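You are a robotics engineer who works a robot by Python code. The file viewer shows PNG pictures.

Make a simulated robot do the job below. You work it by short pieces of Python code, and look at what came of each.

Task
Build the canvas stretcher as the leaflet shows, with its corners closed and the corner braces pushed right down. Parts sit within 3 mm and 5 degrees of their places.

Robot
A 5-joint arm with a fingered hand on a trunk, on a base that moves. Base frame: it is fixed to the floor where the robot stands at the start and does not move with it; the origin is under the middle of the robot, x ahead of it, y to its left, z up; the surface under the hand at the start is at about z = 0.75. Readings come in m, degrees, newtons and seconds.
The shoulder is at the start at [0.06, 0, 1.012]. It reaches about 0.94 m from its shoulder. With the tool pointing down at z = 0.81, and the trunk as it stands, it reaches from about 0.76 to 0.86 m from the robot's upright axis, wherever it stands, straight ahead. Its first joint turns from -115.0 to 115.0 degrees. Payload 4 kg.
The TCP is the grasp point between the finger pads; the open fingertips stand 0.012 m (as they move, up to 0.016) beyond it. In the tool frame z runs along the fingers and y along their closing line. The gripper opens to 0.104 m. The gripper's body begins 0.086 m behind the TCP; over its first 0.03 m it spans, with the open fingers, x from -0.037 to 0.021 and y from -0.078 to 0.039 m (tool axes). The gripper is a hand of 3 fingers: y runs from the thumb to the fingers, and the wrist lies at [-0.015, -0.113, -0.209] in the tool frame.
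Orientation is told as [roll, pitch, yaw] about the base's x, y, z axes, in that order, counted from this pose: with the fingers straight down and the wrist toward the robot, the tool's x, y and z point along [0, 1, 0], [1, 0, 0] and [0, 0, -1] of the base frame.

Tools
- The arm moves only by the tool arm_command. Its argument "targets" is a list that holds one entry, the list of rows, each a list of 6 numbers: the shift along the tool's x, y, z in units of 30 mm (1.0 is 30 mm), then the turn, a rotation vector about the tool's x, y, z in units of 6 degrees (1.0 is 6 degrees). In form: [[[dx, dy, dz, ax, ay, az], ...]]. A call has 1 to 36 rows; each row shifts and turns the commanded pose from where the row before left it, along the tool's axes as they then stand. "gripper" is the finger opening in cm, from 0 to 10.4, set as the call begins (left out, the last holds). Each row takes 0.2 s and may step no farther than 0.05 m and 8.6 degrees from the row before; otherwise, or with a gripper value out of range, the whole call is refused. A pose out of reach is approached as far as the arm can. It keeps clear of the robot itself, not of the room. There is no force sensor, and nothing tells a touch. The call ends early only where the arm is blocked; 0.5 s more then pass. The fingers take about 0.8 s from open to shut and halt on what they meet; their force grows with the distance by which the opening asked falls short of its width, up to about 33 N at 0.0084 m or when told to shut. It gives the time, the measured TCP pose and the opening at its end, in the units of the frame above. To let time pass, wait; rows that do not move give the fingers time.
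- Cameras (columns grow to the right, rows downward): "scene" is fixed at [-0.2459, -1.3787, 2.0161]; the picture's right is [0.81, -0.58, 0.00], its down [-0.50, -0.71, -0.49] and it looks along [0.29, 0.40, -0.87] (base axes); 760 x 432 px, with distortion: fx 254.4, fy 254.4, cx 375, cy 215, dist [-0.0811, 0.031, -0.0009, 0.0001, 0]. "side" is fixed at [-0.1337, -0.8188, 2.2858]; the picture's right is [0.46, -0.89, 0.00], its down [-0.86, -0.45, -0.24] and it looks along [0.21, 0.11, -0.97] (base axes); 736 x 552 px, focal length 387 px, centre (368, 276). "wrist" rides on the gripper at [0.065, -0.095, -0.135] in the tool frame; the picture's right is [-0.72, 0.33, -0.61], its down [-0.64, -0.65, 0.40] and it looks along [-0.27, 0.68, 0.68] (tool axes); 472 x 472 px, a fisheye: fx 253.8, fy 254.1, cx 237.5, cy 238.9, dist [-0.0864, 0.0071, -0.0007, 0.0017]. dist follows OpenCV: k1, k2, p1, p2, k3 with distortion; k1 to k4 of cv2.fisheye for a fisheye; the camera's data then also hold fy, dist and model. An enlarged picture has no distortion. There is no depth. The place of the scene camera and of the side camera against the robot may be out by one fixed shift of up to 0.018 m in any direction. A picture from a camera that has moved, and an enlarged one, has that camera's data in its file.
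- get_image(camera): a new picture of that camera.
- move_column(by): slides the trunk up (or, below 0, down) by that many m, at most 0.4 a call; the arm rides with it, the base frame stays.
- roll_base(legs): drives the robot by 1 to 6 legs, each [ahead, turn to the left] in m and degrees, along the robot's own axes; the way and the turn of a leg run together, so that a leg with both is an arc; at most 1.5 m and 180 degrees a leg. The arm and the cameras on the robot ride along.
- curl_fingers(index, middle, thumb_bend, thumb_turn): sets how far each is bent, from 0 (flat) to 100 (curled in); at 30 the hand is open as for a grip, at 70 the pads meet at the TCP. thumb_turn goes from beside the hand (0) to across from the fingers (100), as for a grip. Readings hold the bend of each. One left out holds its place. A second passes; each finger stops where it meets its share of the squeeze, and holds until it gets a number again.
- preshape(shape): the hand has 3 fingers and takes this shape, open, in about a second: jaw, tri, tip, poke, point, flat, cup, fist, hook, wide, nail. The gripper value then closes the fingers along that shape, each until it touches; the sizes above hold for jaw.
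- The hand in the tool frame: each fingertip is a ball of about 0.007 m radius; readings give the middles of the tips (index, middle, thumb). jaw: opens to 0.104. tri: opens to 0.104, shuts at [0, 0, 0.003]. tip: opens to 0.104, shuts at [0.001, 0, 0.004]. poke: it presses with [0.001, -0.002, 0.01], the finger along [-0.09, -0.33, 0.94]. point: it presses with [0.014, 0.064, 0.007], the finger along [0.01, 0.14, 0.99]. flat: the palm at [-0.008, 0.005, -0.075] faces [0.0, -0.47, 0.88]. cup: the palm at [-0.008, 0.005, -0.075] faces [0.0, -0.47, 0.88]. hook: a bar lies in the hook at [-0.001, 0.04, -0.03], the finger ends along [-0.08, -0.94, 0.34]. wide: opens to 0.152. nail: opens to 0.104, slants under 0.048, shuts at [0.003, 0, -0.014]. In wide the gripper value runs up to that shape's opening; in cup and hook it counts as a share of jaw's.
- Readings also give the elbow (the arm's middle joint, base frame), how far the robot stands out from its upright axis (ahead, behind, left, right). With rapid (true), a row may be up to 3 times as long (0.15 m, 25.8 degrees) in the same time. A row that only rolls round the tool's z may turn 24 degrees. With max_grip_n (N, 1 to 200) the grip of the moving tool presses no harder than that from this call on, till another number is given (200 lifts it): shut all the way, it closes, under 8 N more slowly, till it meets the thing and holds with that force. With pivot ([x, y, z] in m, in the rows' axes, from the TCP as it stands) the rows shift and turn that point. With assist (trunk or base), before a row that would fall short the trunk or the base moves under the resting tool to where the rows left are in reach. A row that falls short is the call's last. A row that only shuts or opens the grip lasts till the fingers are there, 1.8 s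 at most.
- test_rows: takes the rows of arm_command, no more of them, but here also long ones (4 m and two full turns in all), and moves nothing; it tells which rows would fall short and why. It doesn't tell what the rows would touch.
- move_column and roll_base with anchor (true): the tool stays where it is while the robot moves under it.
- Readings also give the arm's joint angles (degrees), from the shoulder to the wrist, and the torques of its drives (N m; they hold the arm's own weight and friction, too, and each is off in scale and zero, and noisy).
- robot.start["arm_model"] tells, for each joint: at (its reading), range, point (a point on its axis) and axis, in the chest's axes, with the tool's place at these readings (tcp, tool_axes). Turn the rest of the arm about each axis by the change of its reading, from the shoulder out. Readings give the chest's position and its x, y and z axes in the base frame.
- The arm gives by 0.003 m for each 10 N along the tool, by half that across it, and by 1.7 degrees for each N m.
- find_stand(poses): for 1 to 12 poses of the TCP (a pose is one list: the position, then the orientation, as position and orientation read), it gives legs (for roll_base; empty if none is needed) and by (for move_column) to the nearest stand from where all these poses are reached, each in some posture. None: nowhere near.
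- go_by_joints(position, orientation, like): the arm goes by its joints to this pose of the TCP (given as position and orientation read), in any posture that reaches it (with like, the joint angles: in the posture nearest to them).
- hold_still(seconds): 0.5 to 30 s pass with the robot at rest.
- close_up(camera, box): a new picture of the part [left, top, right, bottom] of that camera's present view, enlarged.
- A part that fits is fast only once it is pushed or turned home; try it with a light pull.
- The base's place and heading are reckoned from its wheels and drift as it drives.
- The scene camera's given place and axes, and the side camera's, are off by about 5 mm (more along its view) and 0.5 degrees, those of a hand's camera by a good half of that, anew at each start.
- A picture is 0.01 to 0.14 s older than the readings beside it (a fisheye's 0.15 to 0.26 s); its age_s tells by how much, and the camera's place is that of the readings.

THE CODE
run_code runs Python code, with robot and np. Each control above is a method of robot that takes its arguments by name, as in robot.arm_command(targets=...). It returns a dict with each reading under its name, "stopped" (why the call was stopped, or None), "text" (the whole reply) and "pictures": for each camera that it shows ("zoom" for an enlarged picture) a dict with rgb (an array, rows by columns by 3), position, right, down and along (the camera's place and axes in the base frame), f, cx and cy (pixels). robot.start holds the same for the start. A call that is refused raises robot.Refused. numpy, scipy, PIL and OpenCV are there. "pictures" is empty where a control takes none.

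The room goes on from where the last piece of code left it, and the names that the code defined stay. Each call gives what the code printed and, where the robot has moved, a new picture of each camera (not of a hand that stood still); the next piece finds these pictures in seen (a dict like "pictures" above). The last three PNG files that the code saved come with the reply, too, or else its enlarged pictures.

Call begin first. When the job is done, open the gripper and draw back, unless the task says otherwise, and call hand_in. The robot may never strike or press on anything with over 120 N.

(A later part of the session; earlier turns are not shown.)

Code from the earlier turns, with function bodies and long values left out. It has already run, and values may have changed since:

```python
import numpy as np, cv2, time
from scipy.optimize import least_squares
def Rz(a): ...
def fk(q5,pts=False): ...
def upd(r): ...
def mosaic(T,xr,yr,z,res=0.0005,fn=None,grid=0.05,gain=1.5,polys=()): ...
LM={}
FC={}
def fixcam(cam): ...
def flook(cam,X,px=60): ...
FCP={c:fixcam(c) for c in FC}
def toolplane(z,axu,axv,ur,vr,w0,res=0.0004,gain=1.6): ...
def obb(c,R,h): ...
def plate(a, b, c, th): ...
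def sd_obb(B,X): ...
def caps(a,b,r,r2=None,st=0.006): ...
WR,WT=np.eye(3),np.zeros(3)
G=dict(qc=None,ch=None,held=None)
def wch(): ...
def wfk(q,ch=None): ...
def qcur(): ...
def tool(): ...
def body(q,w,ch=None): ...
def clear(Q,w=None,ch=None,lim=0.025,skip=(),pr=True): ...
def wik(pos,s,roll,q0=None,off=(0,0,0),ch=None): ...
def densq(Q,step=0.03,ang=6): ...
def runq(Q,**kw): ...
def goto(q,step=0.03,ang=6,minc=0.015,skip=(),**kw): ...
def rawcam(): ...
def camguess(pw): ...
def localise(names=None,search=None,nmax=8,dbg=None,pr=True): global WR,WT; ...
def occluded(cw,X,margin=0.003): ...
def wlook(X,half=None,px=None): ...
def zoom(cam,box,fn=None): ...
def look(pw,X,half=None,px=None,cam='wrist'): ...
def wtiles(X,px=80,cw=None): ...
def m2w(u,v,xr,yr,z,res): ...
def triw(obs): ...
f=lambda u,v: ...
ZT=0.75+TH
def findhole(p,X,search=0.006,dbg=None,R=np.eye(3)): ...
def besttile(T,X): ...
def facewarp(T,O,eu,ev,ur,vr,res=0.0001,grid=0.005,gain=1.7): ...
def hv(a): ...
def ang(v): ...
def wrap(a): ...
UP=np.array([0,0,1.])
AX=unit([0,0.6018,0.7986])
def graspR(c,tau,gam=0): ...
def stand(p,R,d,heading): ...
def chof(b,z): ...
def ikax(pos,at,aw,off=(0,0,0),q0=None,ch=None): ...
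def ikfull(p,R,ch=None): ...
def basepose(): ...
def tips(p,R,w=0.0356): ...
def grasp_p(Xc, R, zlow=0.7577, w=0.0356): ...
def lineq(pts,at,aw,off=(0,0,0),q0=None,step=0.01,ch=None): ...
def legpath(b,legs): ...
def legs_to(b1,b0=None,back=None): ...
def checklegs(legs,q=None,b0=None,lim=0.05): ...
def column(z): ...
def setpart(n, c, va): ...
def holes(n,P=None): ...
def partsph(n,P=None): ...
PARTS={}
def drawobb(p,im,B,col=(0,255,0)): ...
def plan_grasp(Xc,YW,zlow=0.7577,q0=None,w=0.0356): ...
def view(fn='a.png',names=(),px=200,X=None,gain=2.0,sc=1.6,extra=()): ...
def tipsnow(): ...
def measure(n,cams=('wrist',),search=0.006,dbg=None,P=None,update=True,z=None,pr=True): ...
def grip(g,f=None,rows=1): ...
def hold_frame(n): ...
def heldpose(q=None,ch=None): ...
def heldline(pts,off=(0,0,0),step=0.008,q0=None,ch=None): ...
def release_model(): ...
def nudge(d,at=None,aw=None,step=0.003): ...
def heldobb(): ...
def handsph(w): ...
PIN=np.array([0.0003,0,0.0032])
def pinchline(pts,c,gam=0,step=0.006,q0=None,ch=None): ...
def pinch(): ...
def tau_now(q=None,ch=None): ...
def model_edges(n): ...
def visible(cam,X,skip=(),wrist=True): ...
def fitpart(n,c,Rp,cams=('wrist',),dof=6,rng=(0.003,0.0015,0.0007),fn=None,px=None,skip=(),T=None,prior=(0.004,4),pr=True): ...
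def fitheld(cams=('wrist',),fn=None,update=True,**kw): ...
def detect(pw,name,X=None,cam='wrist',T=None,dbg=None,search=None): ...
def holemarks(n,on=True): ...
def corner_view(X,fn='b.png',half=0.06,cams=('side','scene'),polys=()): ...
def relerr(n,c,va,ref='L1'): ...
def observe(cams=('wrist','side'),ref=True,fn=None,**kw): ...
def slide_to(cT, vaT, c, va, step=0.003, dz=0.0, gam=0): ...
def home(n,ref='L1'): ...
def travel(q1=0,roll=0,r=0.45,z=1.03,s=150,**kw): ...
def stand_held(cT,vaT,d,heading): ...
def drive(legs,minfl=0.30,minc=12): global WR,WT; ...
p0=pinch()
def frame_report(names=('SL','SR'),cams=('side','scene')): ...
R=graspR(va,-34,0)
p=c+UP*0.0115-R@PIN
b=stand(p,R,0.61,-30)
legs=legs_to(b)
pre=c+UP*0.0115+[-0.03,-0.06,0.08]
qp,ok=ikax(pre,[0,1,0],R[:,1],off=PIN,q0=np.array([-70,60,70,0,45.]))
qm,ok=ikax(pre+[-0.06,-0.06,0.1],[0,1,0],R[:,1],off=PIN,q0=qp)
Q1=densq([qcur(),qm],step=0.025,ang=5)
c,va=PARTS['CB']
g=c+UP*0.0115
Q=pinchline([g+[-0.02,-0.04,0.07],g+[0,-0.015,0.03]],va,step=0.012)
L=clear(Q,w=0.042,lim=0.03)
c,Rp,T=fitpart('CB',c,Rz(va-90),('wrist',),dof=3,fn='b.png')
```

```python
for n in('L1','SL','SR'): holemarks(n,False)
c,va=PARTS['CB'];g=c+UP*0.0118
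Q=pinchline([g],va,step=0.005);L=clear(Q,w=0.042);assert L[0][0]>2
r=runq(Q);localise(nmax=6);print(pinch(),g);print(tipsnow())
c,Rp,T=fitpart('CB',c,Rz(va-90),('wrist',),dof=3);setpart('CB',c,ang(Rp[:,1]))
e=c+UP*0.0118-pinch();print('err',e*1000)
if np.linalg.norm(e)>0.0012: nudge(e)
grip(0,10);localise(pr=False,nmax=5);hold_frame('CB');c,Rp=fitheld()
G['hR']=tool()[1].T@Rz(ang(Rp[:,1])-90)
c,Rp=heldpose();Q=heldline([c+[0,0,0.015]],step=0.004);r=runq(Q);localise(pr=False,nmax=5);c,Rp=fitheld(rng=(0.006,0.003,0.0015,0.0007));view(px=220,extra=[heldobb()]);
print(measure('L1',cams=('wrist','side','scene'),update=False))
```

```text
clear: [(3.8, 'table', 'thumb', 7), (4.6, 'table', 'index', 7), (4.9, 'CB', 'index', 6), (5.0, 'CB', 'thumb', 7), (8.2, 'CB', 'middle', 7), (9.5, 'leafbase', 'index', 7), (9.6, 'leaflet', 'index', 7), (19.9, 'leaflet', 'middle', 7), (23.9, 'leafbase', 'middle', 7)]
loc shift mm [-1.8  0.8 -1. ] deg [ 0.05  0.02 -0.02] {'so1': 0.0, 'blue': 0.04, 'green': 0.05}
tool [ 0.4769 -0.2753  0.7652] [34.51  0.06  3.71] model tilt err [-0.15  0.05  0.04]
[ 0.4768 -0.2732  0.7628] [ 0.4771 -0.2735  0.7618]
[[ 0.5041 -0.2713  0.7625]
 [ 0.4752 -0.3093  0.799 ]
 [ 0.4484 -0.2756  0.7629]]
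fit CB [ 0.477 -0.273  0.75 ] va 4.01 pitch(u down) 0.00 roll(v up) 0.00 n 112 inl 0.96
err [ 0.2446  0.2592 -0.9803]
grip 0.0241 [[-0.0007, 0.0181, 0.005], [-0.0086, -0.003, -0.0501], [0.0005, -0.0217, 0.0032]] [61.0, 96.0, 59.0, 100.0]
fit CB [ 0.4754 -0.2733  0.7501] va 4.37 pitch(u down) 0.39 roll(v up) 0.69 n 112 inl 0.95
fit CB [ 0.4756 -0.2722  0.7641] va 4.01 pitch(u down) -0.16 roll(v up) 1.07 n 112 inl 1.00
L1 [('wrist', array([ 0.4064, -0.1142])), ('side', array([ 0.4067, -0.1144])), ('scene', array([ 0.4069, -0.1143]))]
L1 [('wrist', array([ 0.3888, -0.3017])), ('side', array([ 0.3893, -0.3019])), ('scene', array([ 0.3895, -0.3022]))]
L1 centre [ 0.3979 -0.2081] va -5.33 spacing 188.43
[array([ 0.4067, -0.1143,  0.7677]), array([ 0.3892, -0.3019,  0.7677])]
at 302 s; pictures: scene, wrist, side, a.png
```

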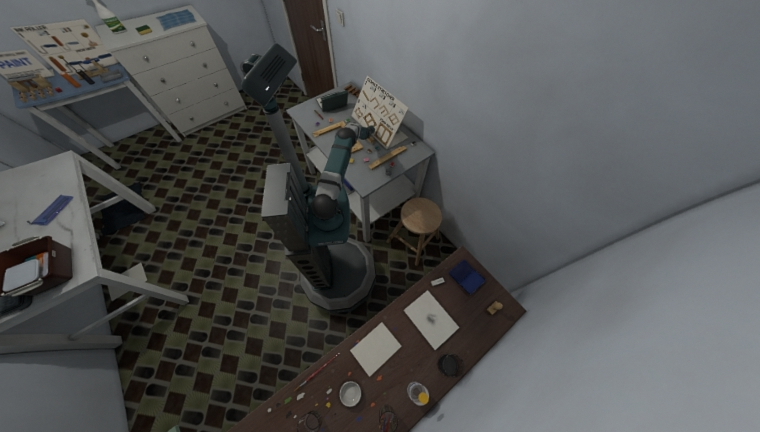

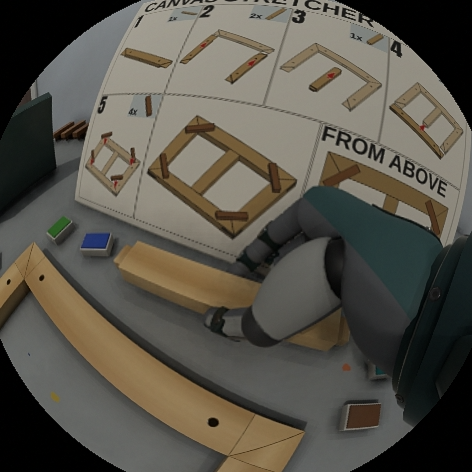

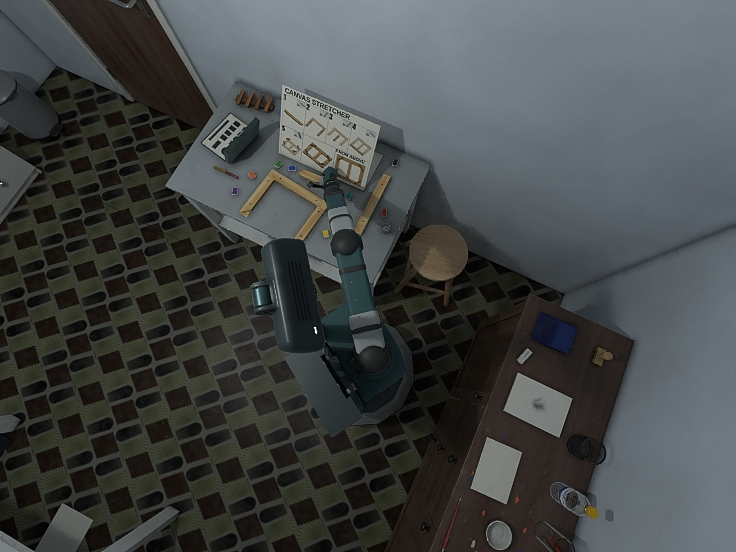

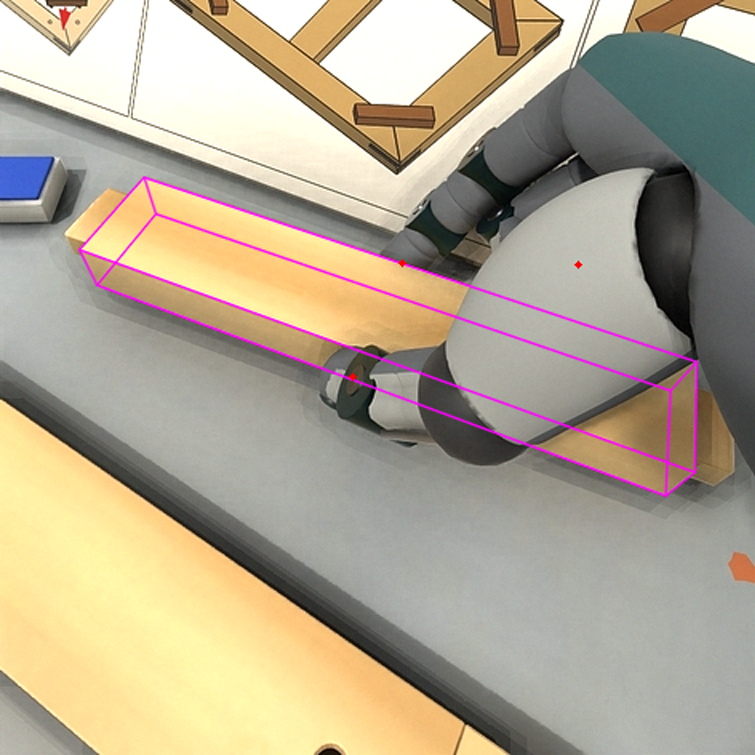

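```python
G['hR']=tool()[1].T@Rz(ang(Rp[:,1])-90)
def carry_q(q1,d,z):
    q=qcur();s=q[1]+q[2]+q[3];c,C=wch()
    def f(x):
        qq=[q1,x[0],x[1],s-x[0]-x[1],q[4]];p,R,P=fk(qq,True);return [np.hypot(P[3][0]-0.06,P[3][1])-d,p[2]+c[2]-z]
    x=least_squares(f,[40,100],x_scale=10).x;return np.array([q1,x[0],x[1],s-x[0]-x[1],q[4]])
c,Rp=heldpose();Q=heldline([c+[-0.015,-0.015,0.05],c+[-0.07,-0.07,0.13]],step=0.014);L=clear(Q[1:]);r=runq(Q)
q=carry_q(-36,0.45,0.91);print(q);goto(q,step=0.025,ang=4)
L1T=(np.array([0.426,-0.208,0.75]),1.8)
b=np.array([-0.165,0.39,-90]);legs=legs_to(b,back=True);print(legs)
r=drive(legs)
park=np.array([0.255,-0.225,0.75])
Q=heldline([park+UP*0.10],step=0.02);clear(Q,lim=0.05);r=runq(Q)
localise(search=0.02);c,Rp=fitheld(rng=(0.006,0.003,0.0015,0.0007));print(basepose());view(px=330,extra=[heldobb()],names=['L1','SR']);
```

```text
clear: []
[-36.      34.1588 112.0079 -15.1143  48.9661]
[[0.0, -59.94652816338555], [-1.1729883979259796, 0.0], [0.0, -1.1051191925054127]]
end [ -0.165   0.39  -90.   ] floor {'legR': 0.339, 'legL': 0.328} arm []
STOPPED: stopped in leg 2: the robot was blocked (the scanner: something stands in the base's way); the commanded pose is now the measured one
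odometry [ -0.1583   0.1995 -90.1442] taken [ -0.1583   0.1995 -90.1442]
clear: []
loc shift mm [10.4 11.4 -1.2] deg [ 0.05  0.07 -0.76] {'blue': 0.04, 'green': 0.08, 'sb1': 0.03, 'sb2': 0.15, 'sy': 0.04, 'brown': 0.02, 'pink': 0.05, 'so1': 0.05}
tool [ 0.2623 -0.2144  0.8651] [ 34.56  -0.19 -83.1 ] model tilt err [-0.19  0.07  0.16]
fit CB [ 0.2652 -0.2134  0.8502] va -82.88 pitch(u down) -0.02 roll(v up) 1.10 n 112 inl 0.98
[ -0.1445   0.2161 -90.7419]
at 323 s; pictures: scene, wrist, side, a.png
```

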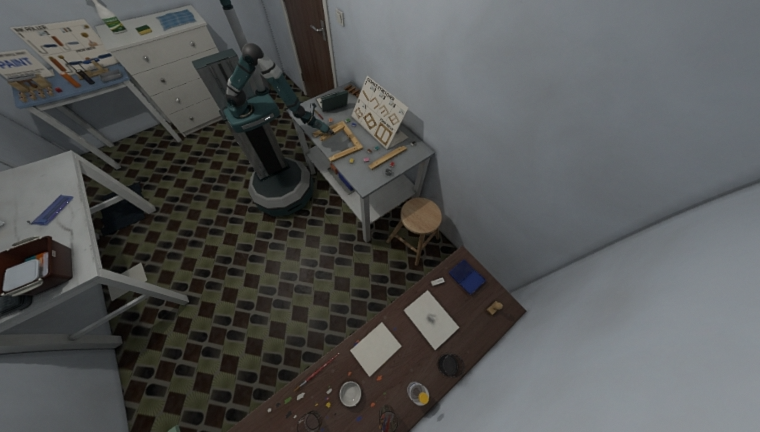

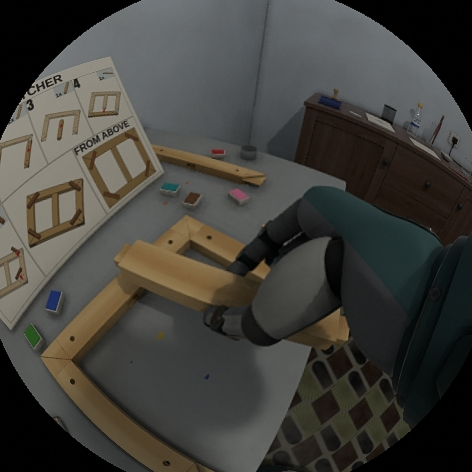

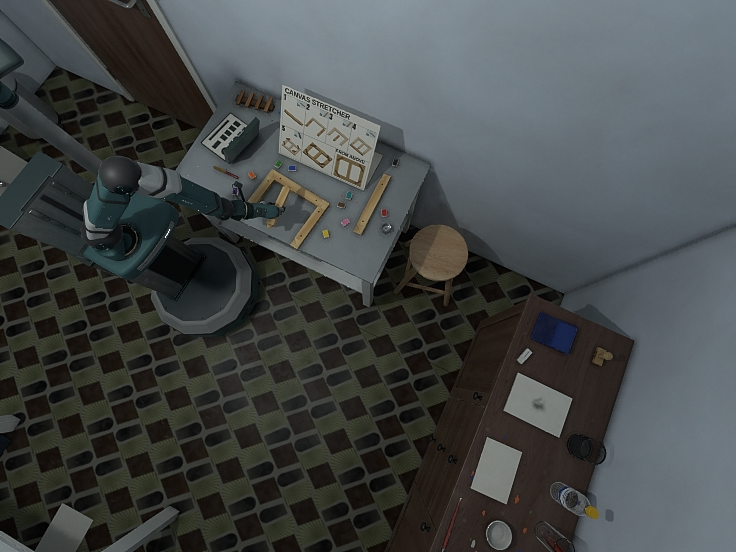

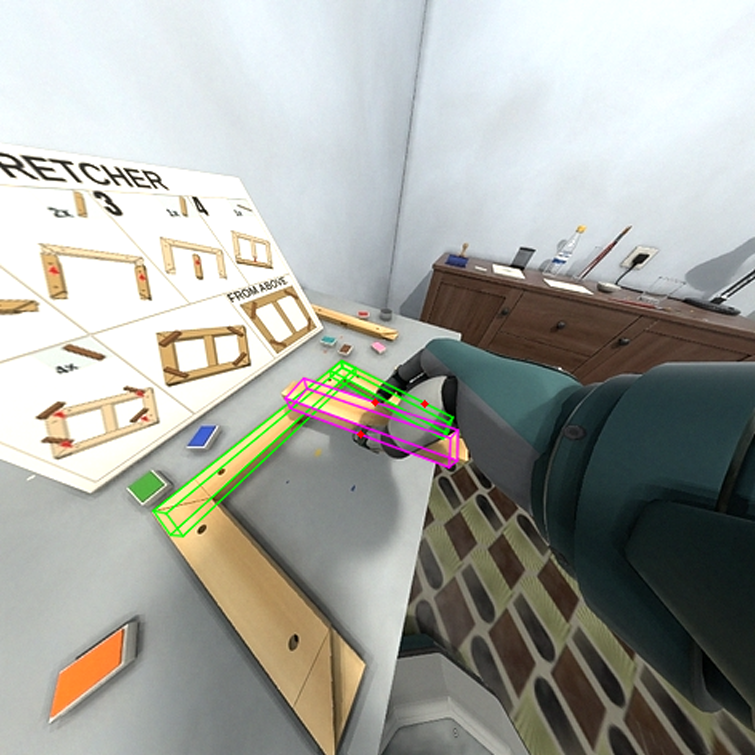

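```python
def table_check():
    pf=fixcam('side');out={}
    for n in LM:
        if LM[n]['kind']=='hole' or LM[n].get('off'): continue
        if not visible(pf['position'],LM[n]['X']+UP*0.002,skip=(n,),wrist=False)[0]: continue
        o=detect(pf,n,cam='side')
        if o: out[n]=((o['X']-LM[n]['X'])[:2]*1000).round(2).tolist()
    print(out)
table_check()
_drive=drive
def drive(legs,minfl=0.30,minc=12):
    r=_drive(legs,minfl,minc)
    if r.get('stopped'): raise Exception('base stopped')
    return r
b0=basepose();legs=[[0.1,0],[0,-78-b0[2]],[-0.31,0],[0,-12]];checklegs(legs)
```

```text
{'green': [0.23, -0.24], 'blue': [0.32, -0.29], 'orange': [0.29, -0.17], 'teal': [0.38, -0.24], 'brown': [0.42, -0.28], 'pink': [0.56, -0.21], 'yellow': [0.61, -0.27], 'red': [0.42, -0.12], 'sy': [0.46, -0.27], 'so1': [0.37, -0.2], 'so2': [0.41, -0.17], 'sb3': [0.21, -0.18]}
end [ -0.2103   0.4194 -90.    ] floor {'legL': 0.315} arm [(-10.4, 'lid', 'held', 25)]
at 323 s; pictures: 1429_zoom.png, 1430_zoom.png, 1431_zoom.png
```

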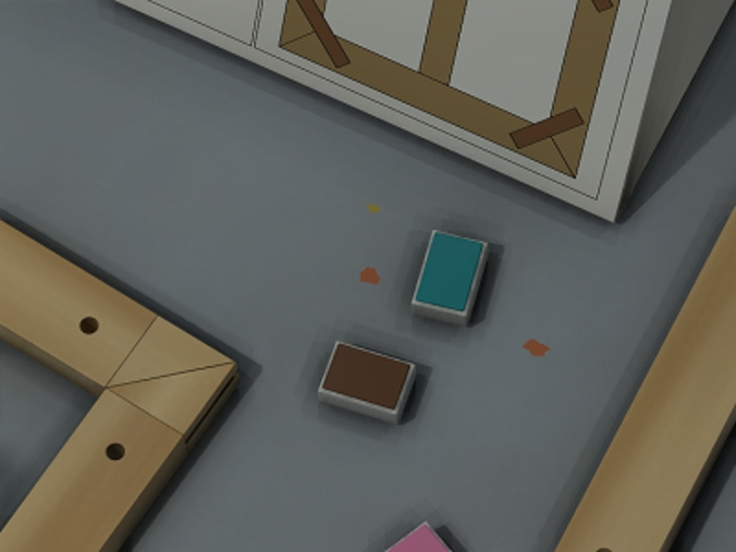

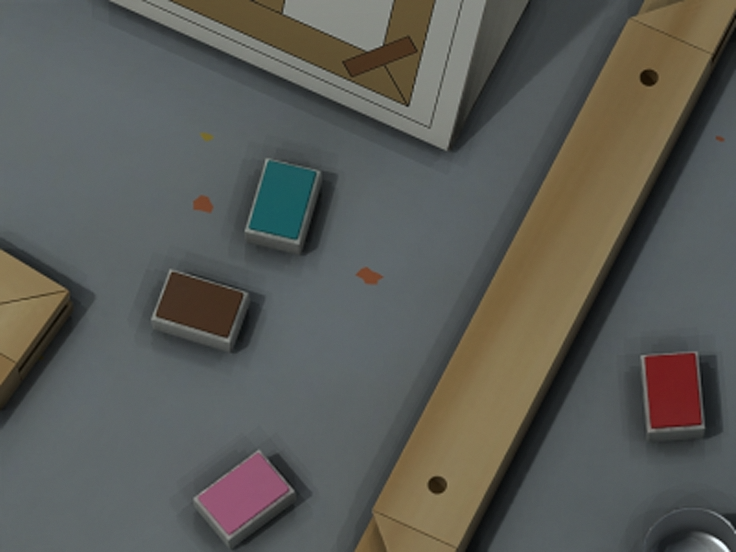

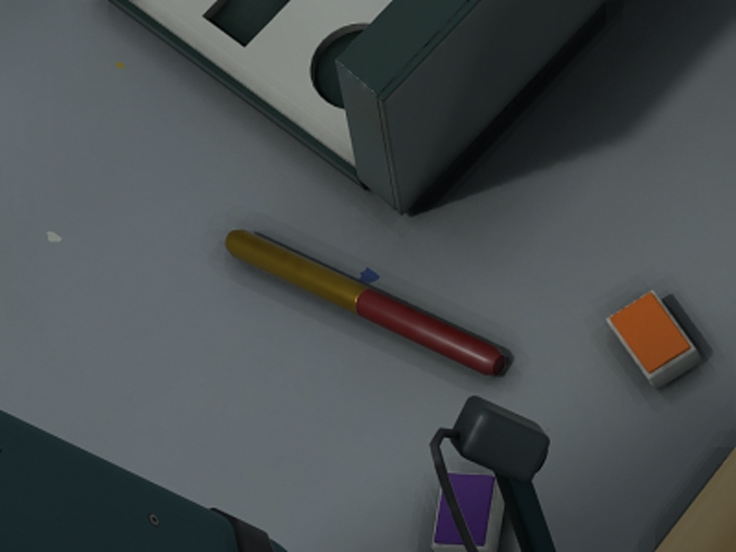

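```python
def recal(cams=('side','scene')):
    for cam in cams:
        pf=fixcam(cam);A=[];B=[]
        for n in LM:
            if LM[n]['kind']=='hole' or LM[n].get('off'): continue
            if not visible(pf['position'],LM[n]['X']+UP*0.002,skip=(n,),wrist=False)[0]: continue
            o=detect(pf,n,cam=cam)
            if o and np.linalg.norm(o['X']-LM[n]['X'])<0.002: A.append(o['X']);B.append(LM[n]['X'])
        A=np.array(A);B=np.array(B)
        if len(A)<5: print(cam,'too few');continue
        m=A.mean(0)
        s=least_squares(lambda x:(((A-m)@Rz(x[2]).T+m+np.r_[x[:2],0]-B)[:,:2]/0.0001).ravel(),[0,0,0],loss='soft_l1',x_scale=[.001,.001,.1]);x=s.x
        c,R=FC[cam];FC[cam]=(Rz(x[2])@(c-m)+m+np.r_[x[:2],0],Rz(x[2])@R);FCP[cam]=fixcam(cam)
        print(cam,len(A),(x[:2]*1000).round(2),round(x[2],3),'rms',round(float(np.sqrt((s.fun**2).mean())*0.1),3))
recal()
G['hR']=tool()[1].T@Rz(ang(heldpose()[1][:,1])-90)
goto(carry_q(-12,0.42,0.9),step=0.025,ang=4)
b0=basepose();legs=[[0.1,0],[0,-78-b0[2]],[-0.31,0],[0,-12]]
r=drive(legs)
Q=heldline([park+UP*0.10],step=0.02);clear(Q,lim=0.05);r=runq(Q)
localise(search=0.02);c,Rp=fitheld(rng=(0.006,0.003,0.0015,0.0007));print(basepose());view(px=330,extra=[heldobb()],names=['L1','SR']);
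```

```text
side 12 [-0.38  0.22] -0.02 rms 0.067
scene 14 [-0.46  0.23] 0.006 rms 0.198
end [ -0.2103   0.4194 -90.    ] floor {'legL': 0.315} arm []
odometry [ -0.2115   0.4369 -90.1225] taken [ -0.2103   0.4194 -90.    ]
clear: []
loc shift mm [-2.3 16.  -1. ] deg [ 0.07  0.04 -0.22] {'blue': 0.14, 'yellow': 0.06, 'sb1': 0.02, 'sb2': 0.07, 'sy': 0.05, 'green': 0.08, 'brown': 0.05, 'pink': 0.01}
tool [ 0.2486 -0.2093  0.8654] [ 34.45   0.06 -91.69] model tilt err [0.07 0.2  0.02]
fit CB [ 0.2516 -0.2088  0.8504] va -91.38 pitch(u down) 0.09 roll(v up) 0.63 n 111 inl 0.98
[ -0.2118   0.437  -90.1606]
at 336 s; pictures: scene, wrist, side, a.png
```

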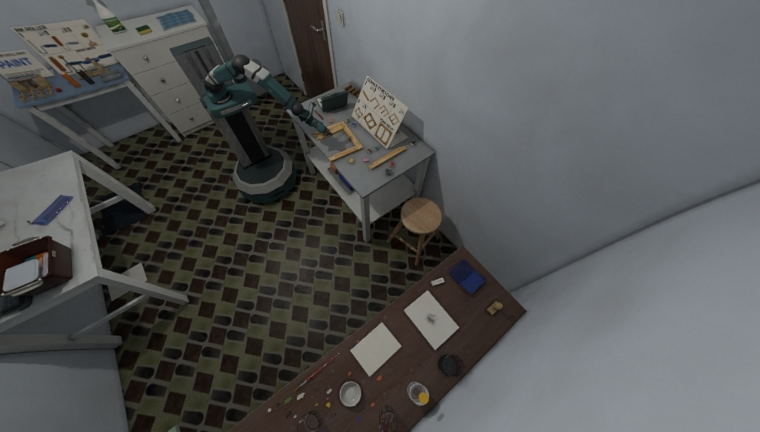

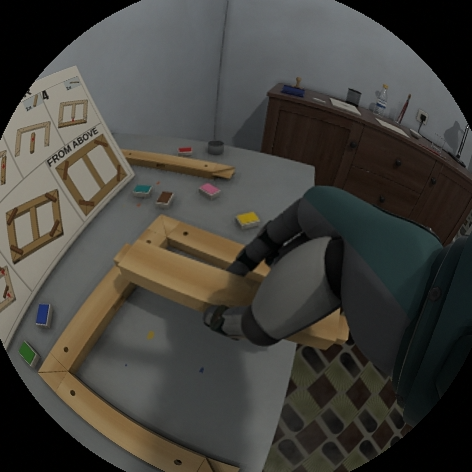

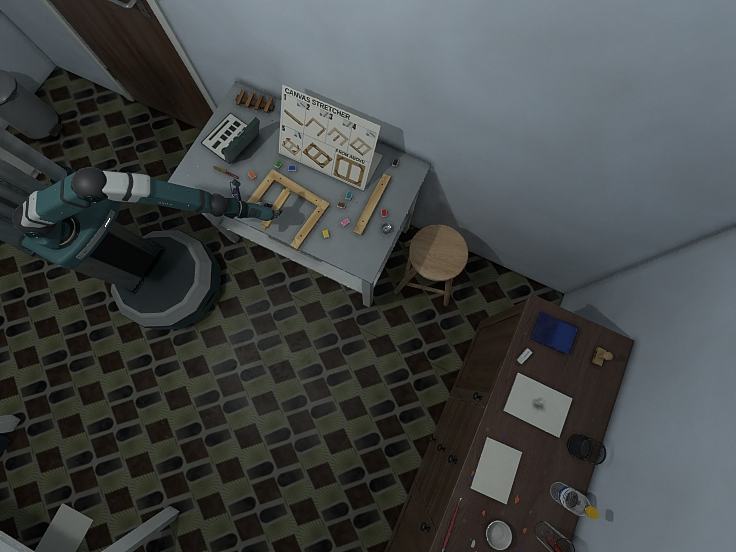

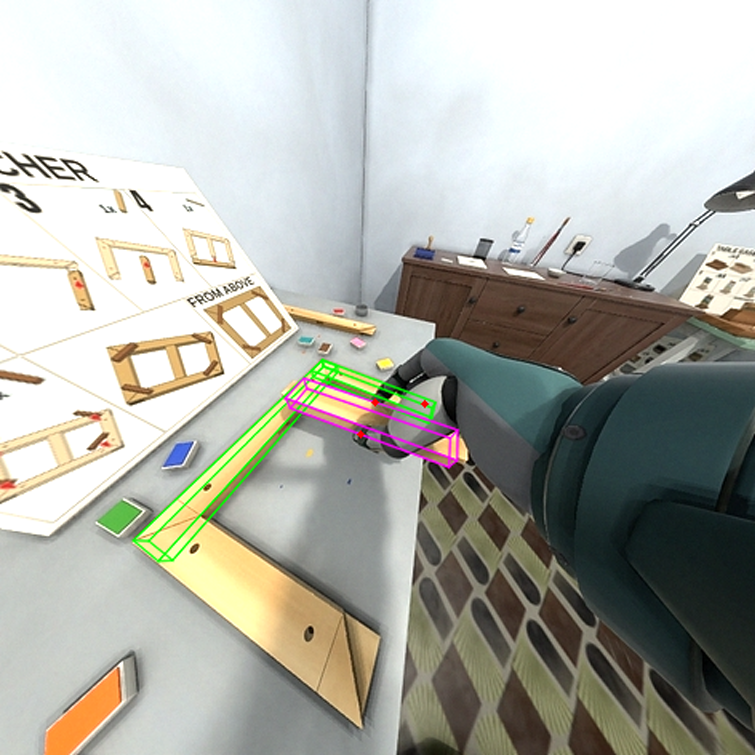

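```python
def _drive(legs,minfl=0.30,minc=12):
    global WR,WT
    f,a=checklegs(legs)
    if f<minfl or a<minc: raise Exception('too close')
    e=legpath(basepose(),legs)[-1]
    r=upd(robot.roll_base(legs=legs));G['ch']=None;G['qc']=None;b=basepose()
    if not r.get('stopped') and np.linalg.norm(b[:2]-e[:2])<0.05:
        dR=Rz(wrap(e[2]-b[2])/2);WR=dR@WR;WT=dR@(WT-np.r_[b[:2],0])+np.r_[(e[:2]+b[:2])/2,0]
    print('odometry',b,'taken',basepose());return r
def setdown(tgt,hover=0.008,cams=('wrist',),skip=()):
    c,Rp=heldpose();G['hR']=tool()[1].T@Rz(ang(Rp[:,1])-90)
    Q=heldline([tgt+UP*0.035,tgt+UP*hover],step=0.008);clear(Q);runq(Q)
    localise(pr=False,nmax=5);c,Rp=fitheld(cams,skip=skip);G['hR']=tool()[1].T@Rz(ang(Rp[:,1])-90)
    runq(heldline([tgt+UP*-0.0003],step=0.003))
    localise(pr=False,nmax=5);c,Rp=fitheld(cams,skip=skip);return c,ang(Rp[:,1])
def letgo(c,va,g=4.8,up=0.035):
    n=G['hn'];grip(g);G['held']=None;setpart(n,c,va)
    p0=pinch();Q=pinchline([p0+[0,0,up]],ang(tool()[1][:,1]),step=0.008);runq(Q)
c,va=setdown(park);letgo(c,va,4.2)
runq(pinchline([pinch()+[0.02,0.02,0.09]],va,step=0.02));grip(4.8)
localise(pr=False);c,Rp,T=fitpart('CB',c,Rz(va-90),('wrist',),dof=3);setpart('CB',c,ang(Rp[:,1]))
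frame_report()
c,va=PARTS['L1'];g=c+UP*0.0115
qg,ok=ikax(g,[0,1,0],hv(va),off=PIN,q0=np.array([-48,70,55,5,-50.]));print(qg,ok,tau_now(qg));clear([qg],w=0.048,lim=0.04)
qe,ok=ikax(L1T[0]+UP*0.0115,[0,1,0],hv(L1T[1]),off=PIN,q0=qg);print(qe,ok,tau_now(qe));clear([qe],w=0.048,lim=0.04,skip=('L1',))
qp,ok=ikax(g+UP*0.11,[0,1,0],hv(va),off=PIN,q0=qg)
Q1=densq([qcur(),qp],step=0.015,ang=6);clear(Q1,w=0.048,lim=0.08);view(px=330,names=['L1','SR','CB']);
```

```text
clear: [(7.3, 'table', 'held', 13), (12.6, 'table', 'thumb', 13), (13.3, 'table', 'index', 13)]
fit CB [ 0.2552 -0.2256  0.7577] va -91.66 pitch(u down) 0.22 roll(v up) 0.81 n 112 inl 1.00
fit CB [ 0.2536 -0.2237  0.7512] va -91.74 pitch(u down) 0.31 roll(v up) 0.10 n 112 inl 0.95
grip 0.0419 [[0.0008, 0.0279, 0.0038], [-0.0087, -0.0038, -0.0477], [-0.0004, -0.0307, 0.0027]] [53.0, 94.0, 54.0, 100.0]
grip 0.047 [[-0.0002, 0.0307, 0.0036], [-0.0092, -0.004, -0.0463], [0.0002, -0.0317, 0.0034]] [51.0, 93.0, 53.0, 100.0]
fit CB [ 0.2546 -0.2242  0.7512] va -91.95 pitch(u down) 0.00 roll(v up) 0.00 n 107 inl 0.89
L1 (array([ 0.3978, -0.208 ,  0.75  ]), -5.36168262816949)
  SL gap 0.04  lat(+right) centre -0.39 tip -0.89 tail 0.11  yaw 0.24
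  SR gap -0.28  lat(+right) centre 0.20 tip 0.23 tail 0.17  yaw -0.02
[-47.7241  95.9197  12.301   21.2568 -50.0474] False 36.27727216020399
clear: [(3.6, 'table', 'thumb', 0), (4.8, 'table', 'index', 0), (5.6, 'L1', 'index', 0), (6.8, 'L1', 'thumb', 0), (7.9, 'CB', 'thumb', 0), (20.0, 'L1', 'middle', 0), (37.7, 'table', 'middle', 0)]
[-49.393   98.3133  12.301   10.5476 -60.7225] False 48.27753411197874
clear: [(3.6, 'table', 'thumb', 0), (5.4, 'table', 'index', 0), (17.7, 'SL', 'cam', 0), (21.9, 'blue', 'index', 0), (30.9, 'CB', 'thumb', 0), (34.6, 'table', 'middle', 0), (35.4, 'table', 'cam', 0)]
clear: []
at 346 s; pictures: scene, wrist, side, a.png
```

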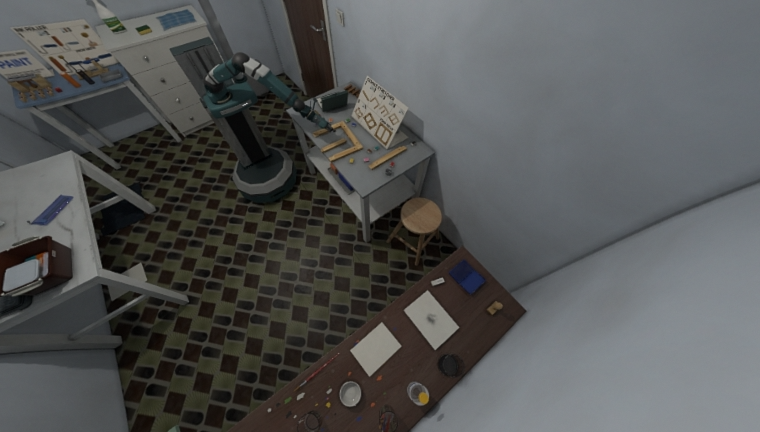

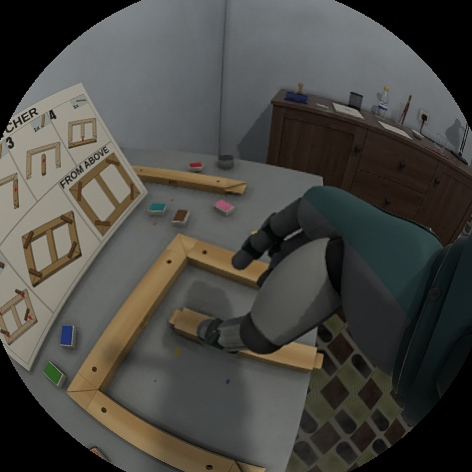

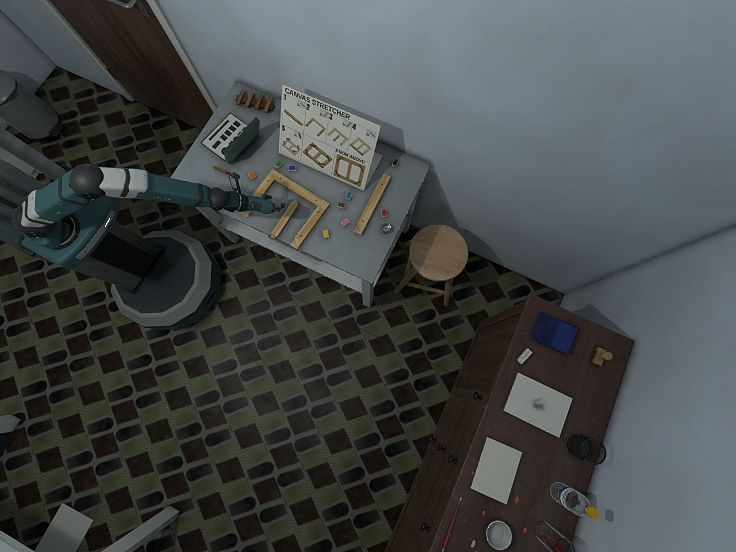

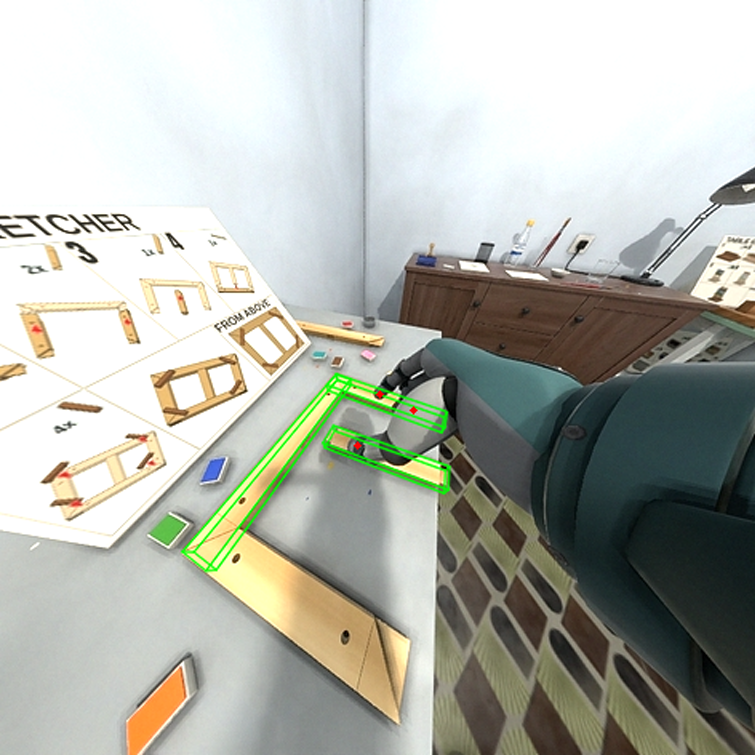

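```python
def fitflat(n,cams=('wrist',),**kw):
    c,va=PARTS[n];c,Rp,T=fitpart(n,c,Rz(va-90),cams,dof=3,**kw);setpart(n,c,ang(Rp[:,1]));return PARTS[n]
r=drive([[0.14,0]])
c,va=PARTS['L1'];g=c+UP*0.0112-hv(va-90)*0.021
qp,ok=ikax(g+UP*0.07,[0,1,0],hv(va),off=PIN,q0=np.array([-55,60,70,5,-40.]));print(qp,ok,tau_now(qp))
qm,ok=ikax(g+UP*0.13+[-0.03,0,0],[0,1,0],hv(va),off=PIN,q0=qp)
Q1=densq([qcur(),qm,qp],step=0.018,ang=6);L=clear(Q1,w=0.048,lim=0.08);assert L[0][0]>30
r=runq(Q1);localise(search=0.015);fitflat('L1');fitflat('CB');print(basepose())
c,va=PARTS['L1'];g=c+UP*0.0112-hv(va-90)*0.021
Q=pinchline([g+UP*0.03,g],va,step=0.006);L=clear(Q,w=0.048);assert L[0][0]>2
r=runq(Q);localise(nmax=5);print(pinch(),g);fitflat('L1');view(px=300,names=['L1','CB']);
```

```text
end [ -0.2117   0.2963 -90.2634] floor {'legL': 0.376} arm []
odometry [ -0.2123   0.295  -90.1496] taken [ -0.212    0.2957 -90.2065]
[-56.3317  59.562   69.8308   7.3591 -36.7122] True 24.1355874832622
clear: [(57.4, 'L1', 'thumb', 22), (57.6, 'L1', 'index', 22), (63.5, 'CB', 'thumb', 22), (73.5, 'table', 'thumb', 22), (73.9, 'table', 'index', 22)]
loc shift mm [-0.  -0.4  0.4] deg [ 0.05 -0.01  0.1 ] {'green': 0.08, 'blue': 0.07, 'hSL1': 0.4, 'hL10': 0.07, 'sb2': 0.12, 'sb1': 0.02, 'sy': 0.07, 'hL11': 0.06}
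tool [ 0.4022 -0.1845  0.8348] [-24.25  -0.07  -5.06] model tilt err [-0.08 -0.06  0.2 ]
fit L1 [ 0.3977 -0.2078  0.75  ] va -5.37 pitch(u down) 0.00 roll(v up) 0.00 n 271 inl 0.93
fit CB [ 0.255  -0.2244  0.75  ] va -91.75 pitch(u down) 0.00 roll(v up) 0.00 n 151 inl 0.90
[ -0.2122   0.2942 -89.9025]
clear: [(3.5, 'table', 'thumb', 13), (3.9, 'table', 'index', 13), (6.2, 'L1', 'index', 13), (6.2, 'L1', 'thumb', 12), (21.3, 'L1', 'middle', 13), (23.9, 'CB', 'thumb', 13)]
loc shift mm [-0.7  0.7 -0.9] deg [-0.25 -0.1  -0.07] {'hSL1': 0.13, 'sb2': 0.16, 'hL10': 0.08, 'sy': 0.13, 'green': 0.1}
tool [ 0.399  -0.1871  0.7641] [-24.4   -0.22  -5.55] model tilt err [-0.35 -0.2   0.09]
[ 0.3989 -0.1881  0.7611] [ 0.3996 -0.1869  0.7612]
fit L1 [ 0.3979 -0.2078  0.75  ] va -5.26 pitch(u down) 0.00 roll(v up) 0.00 n 216 inl 0.74
at 357 s; pictures: scene, wrist, side, a.png
```

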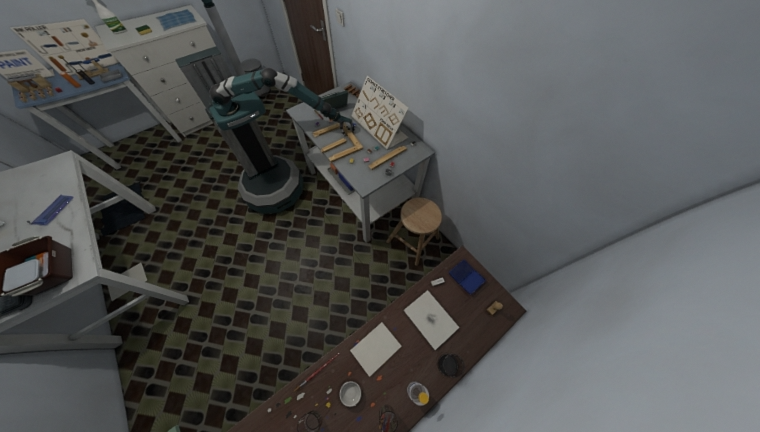

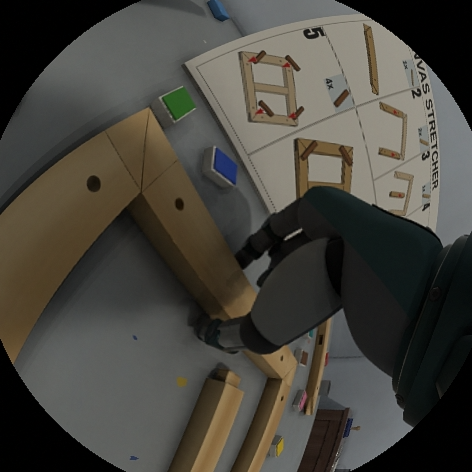

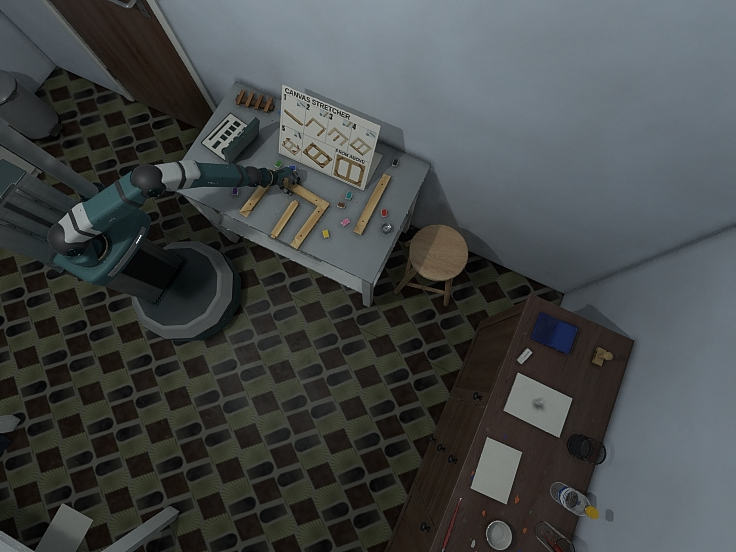

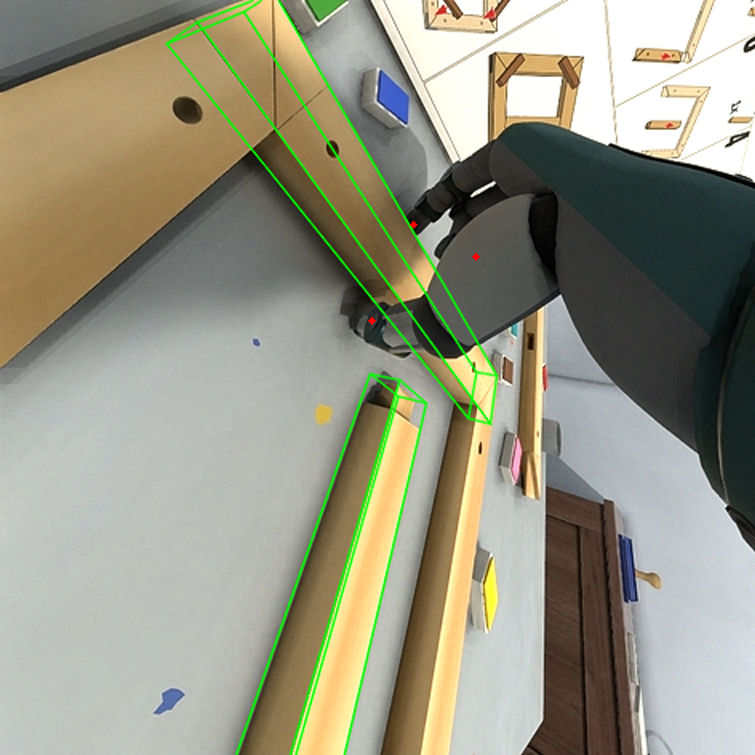

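```python
for n in('L1','SL','SR'): holemarks(n,False)
grip(0,8);hold_frame('L1')
c,va=PARTS['L1']
slide_to(c+hv(va)*0.013,va+0.8,c,va,step=0.002)
c,va=observe(ref=False,skip=('SL','SR'))
slide_to(L1T[0],L1T[1],c,va,step=0.002,dz=-float(np.clip(c[2]-0.7499,0,0.001)))
c,va=observe(ref=False,skip=('SL','SR'),rng=(0.006,0.003,0.0015,0.0007))
mosaic([flook('side',[0.32,-0.2,ZT],150)],[0.14,0.54],[-0.44,0.02],ZT,res=0.0005,fn='a.png');
```

```text
grip 0.03 [[-0.0006, 0.0229, 0.0038], [-0.0083, -0.004, -0.0522], [0.0001, -0.0258, 0.003]] [58.0, 96.0, 58.0, 100.0]
fit L1 [ 0.4105 -0.2085  0.7501] va -3.85 pitch(u down) 0.04 roll(v up) 0.30 n 409 inl 0.98
fit L1 [ 0.4249 -0.2075  0.75  ] va 0.85 pitch(u down) 0.02 roll(v up) 0.40 n 415 inl 0.96
at 364 s; pictures: scene, wrist, side, a.png
```

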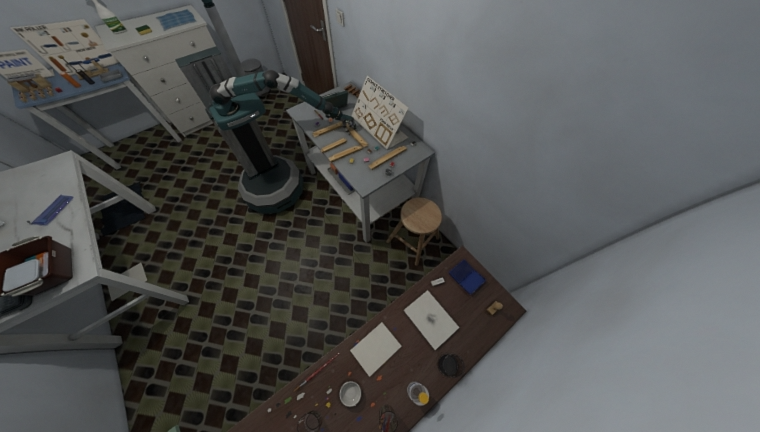

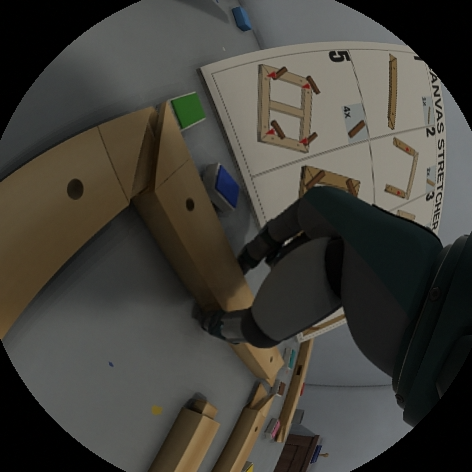

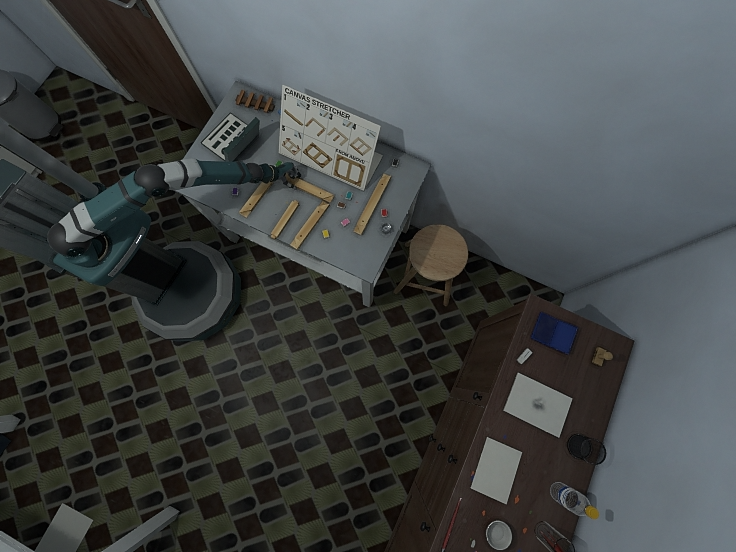

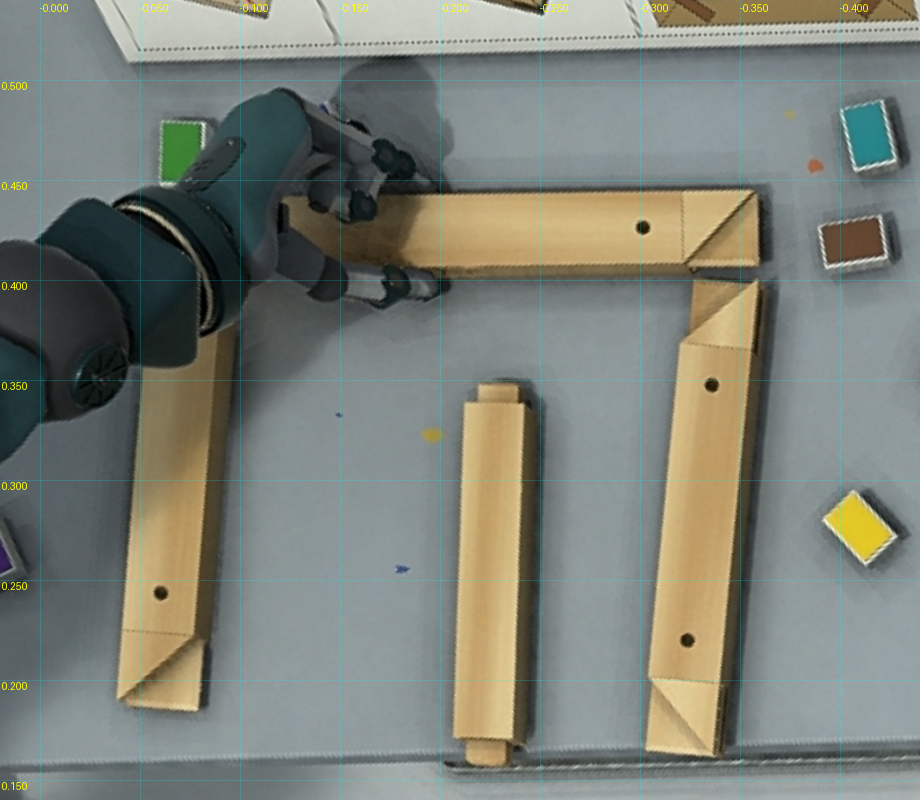

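```python
letgo(c,va,4.8)
runq(pinchline([pinch()+[-0.05,0,0.13]],va,step=0.02))
r=drive([[-0.065,0]]);column(1.01);print(wch()[0])
frame_report(('SL','SR','CB'),cams=('side','scene'))
def approach(n,g,cdir,q0,w=0.048,high=0.07,via=None,cams=('wrist',),search=0.015):
    qp,ok=ikax(g+UP*high,[0,1,0],hv(cdir),off=PIN,q0=np.array(q0,float));print('pre',qp,ok,tau_now(qp));assert ok
    qg,ok=ikax(g,[0,1,0],hv(cdir),off=PIN,q0=qp);print('grasp',qg,ok,tau_now(qg));assert ok
    W=[qcur()]
    if via is not None: W.append(ikax(g+np.array(via),[0,1,0],hv(cdir),off=PIN,q0=qp)[0])
    Q1=densq(W+[qp],step=0.018,ang=6);L=clear(Q1,w=w,lim=0.06);assert not L or L[0][0]>20
    runq(Q1);localise(search=search,nmax=6);c0,v0=PARTS[n];fitflat(n,cams);c1,v1=PARTS[n]
    g=g+c1-c0;cdir=cdir+wrap(v1-v0)
    Q=pinchline([g+UP*0.03,g],cdir,step=0.006);L=clear(Q,w=w);assert L[0][0]>0.5
    runq(Q);localise(nmax=5,pr=False);e=g-pinch();print('pinch err',e*1000)
    if np.linalg.norm(e)>0.0012: nudge(e);localise(nmax=5,pr=False);print('pinch err',(g-pinch())*1000)
c,va=PARTS['SR']
for n in('L1','SL','SR'): holemarks(n,False)
holemarks('L1')
approach('SR',c+UP*0.0115,va,[-35,70,60,0,50],via=[0.02,0.05,0.13]);view(px=300,names=['L1','SR','CB']);
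```

```text
grip 0.0481 [[-0.0002, 0.0321, 0.0043], [-0.0089, -0.0043, -0.0476], [0.0006, -0.0325, 0.0025]] [50.0, 93.0, 52.0, 100.0]
end [ -0.2126   0.3588 -89.8923] floor {'legL': 0.377} arm []
odometry [ -0.2124   0.3598 -90.0111] taken [ -0.2125   0.3593 -89.9517]
[-0.2131  0.3572  1.009 ]
L1 (array([ 0.4249, -0.2077,  0.75  ]), 0.8232294265917517)
  SL gap 13.60  lat(+right) centre -11.79 tip -0.92 tail -22.66  yaw -5.21
  SR gap 41.15  lat(+right) centre -11.69 tip 1.45 tail -24.83  yaw -6.30
  CB gap 68.39  lat(+right) centre 14.53 tip 18.56 tail 10.49  yaw -2.76
pre [-35.5069  57.3529  68.7377   0.9995  55.278 ] True -40.95294058156563
grasp [-35.5081  65.0888  66.2435  -4.2436  55.28  ] True -40.95501510665835
clear: [(57.3, 'SR', 'thumb', 25), (57.9, 'SR', 'index', 25)]
loc shift mm [-0.   0.2  0.1] deg [ 0.14  0.04 -0.03] {'yellow': 0.25, 'brown': 0.04, 'sy': 0.07, 'hL11': 0.04, 'pink': 0.18, 'so1': 0.11}
tool [ 0.2807 -0.3298  0.8334] [ 40.83   0.25 -95.66] model tilt err [ 0.25  0.11 -0.16]
fit SR [ 0.2836 -0.3305  0.75  ] va -95.42 pitch(u down) 0.00 roll(v up) 0.00 n 161 inl 0.94
clear: [(3.5, 'table', 'thumb', 13), (4.3, 'table', 'index', 13), (4.7, 'SR', 'middle', 13), (6.2, 'SR', 'index', 13), (6.2, 'SR', 'thumb', 12), (16.7, 'yellow', 'index', 13), (21.9, 'table', 'middle', 13)]
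pinch err [ 0.4724 -0.8693 -0.0193]
at 381 s; pictures: scene, wrist, side, a.png
```

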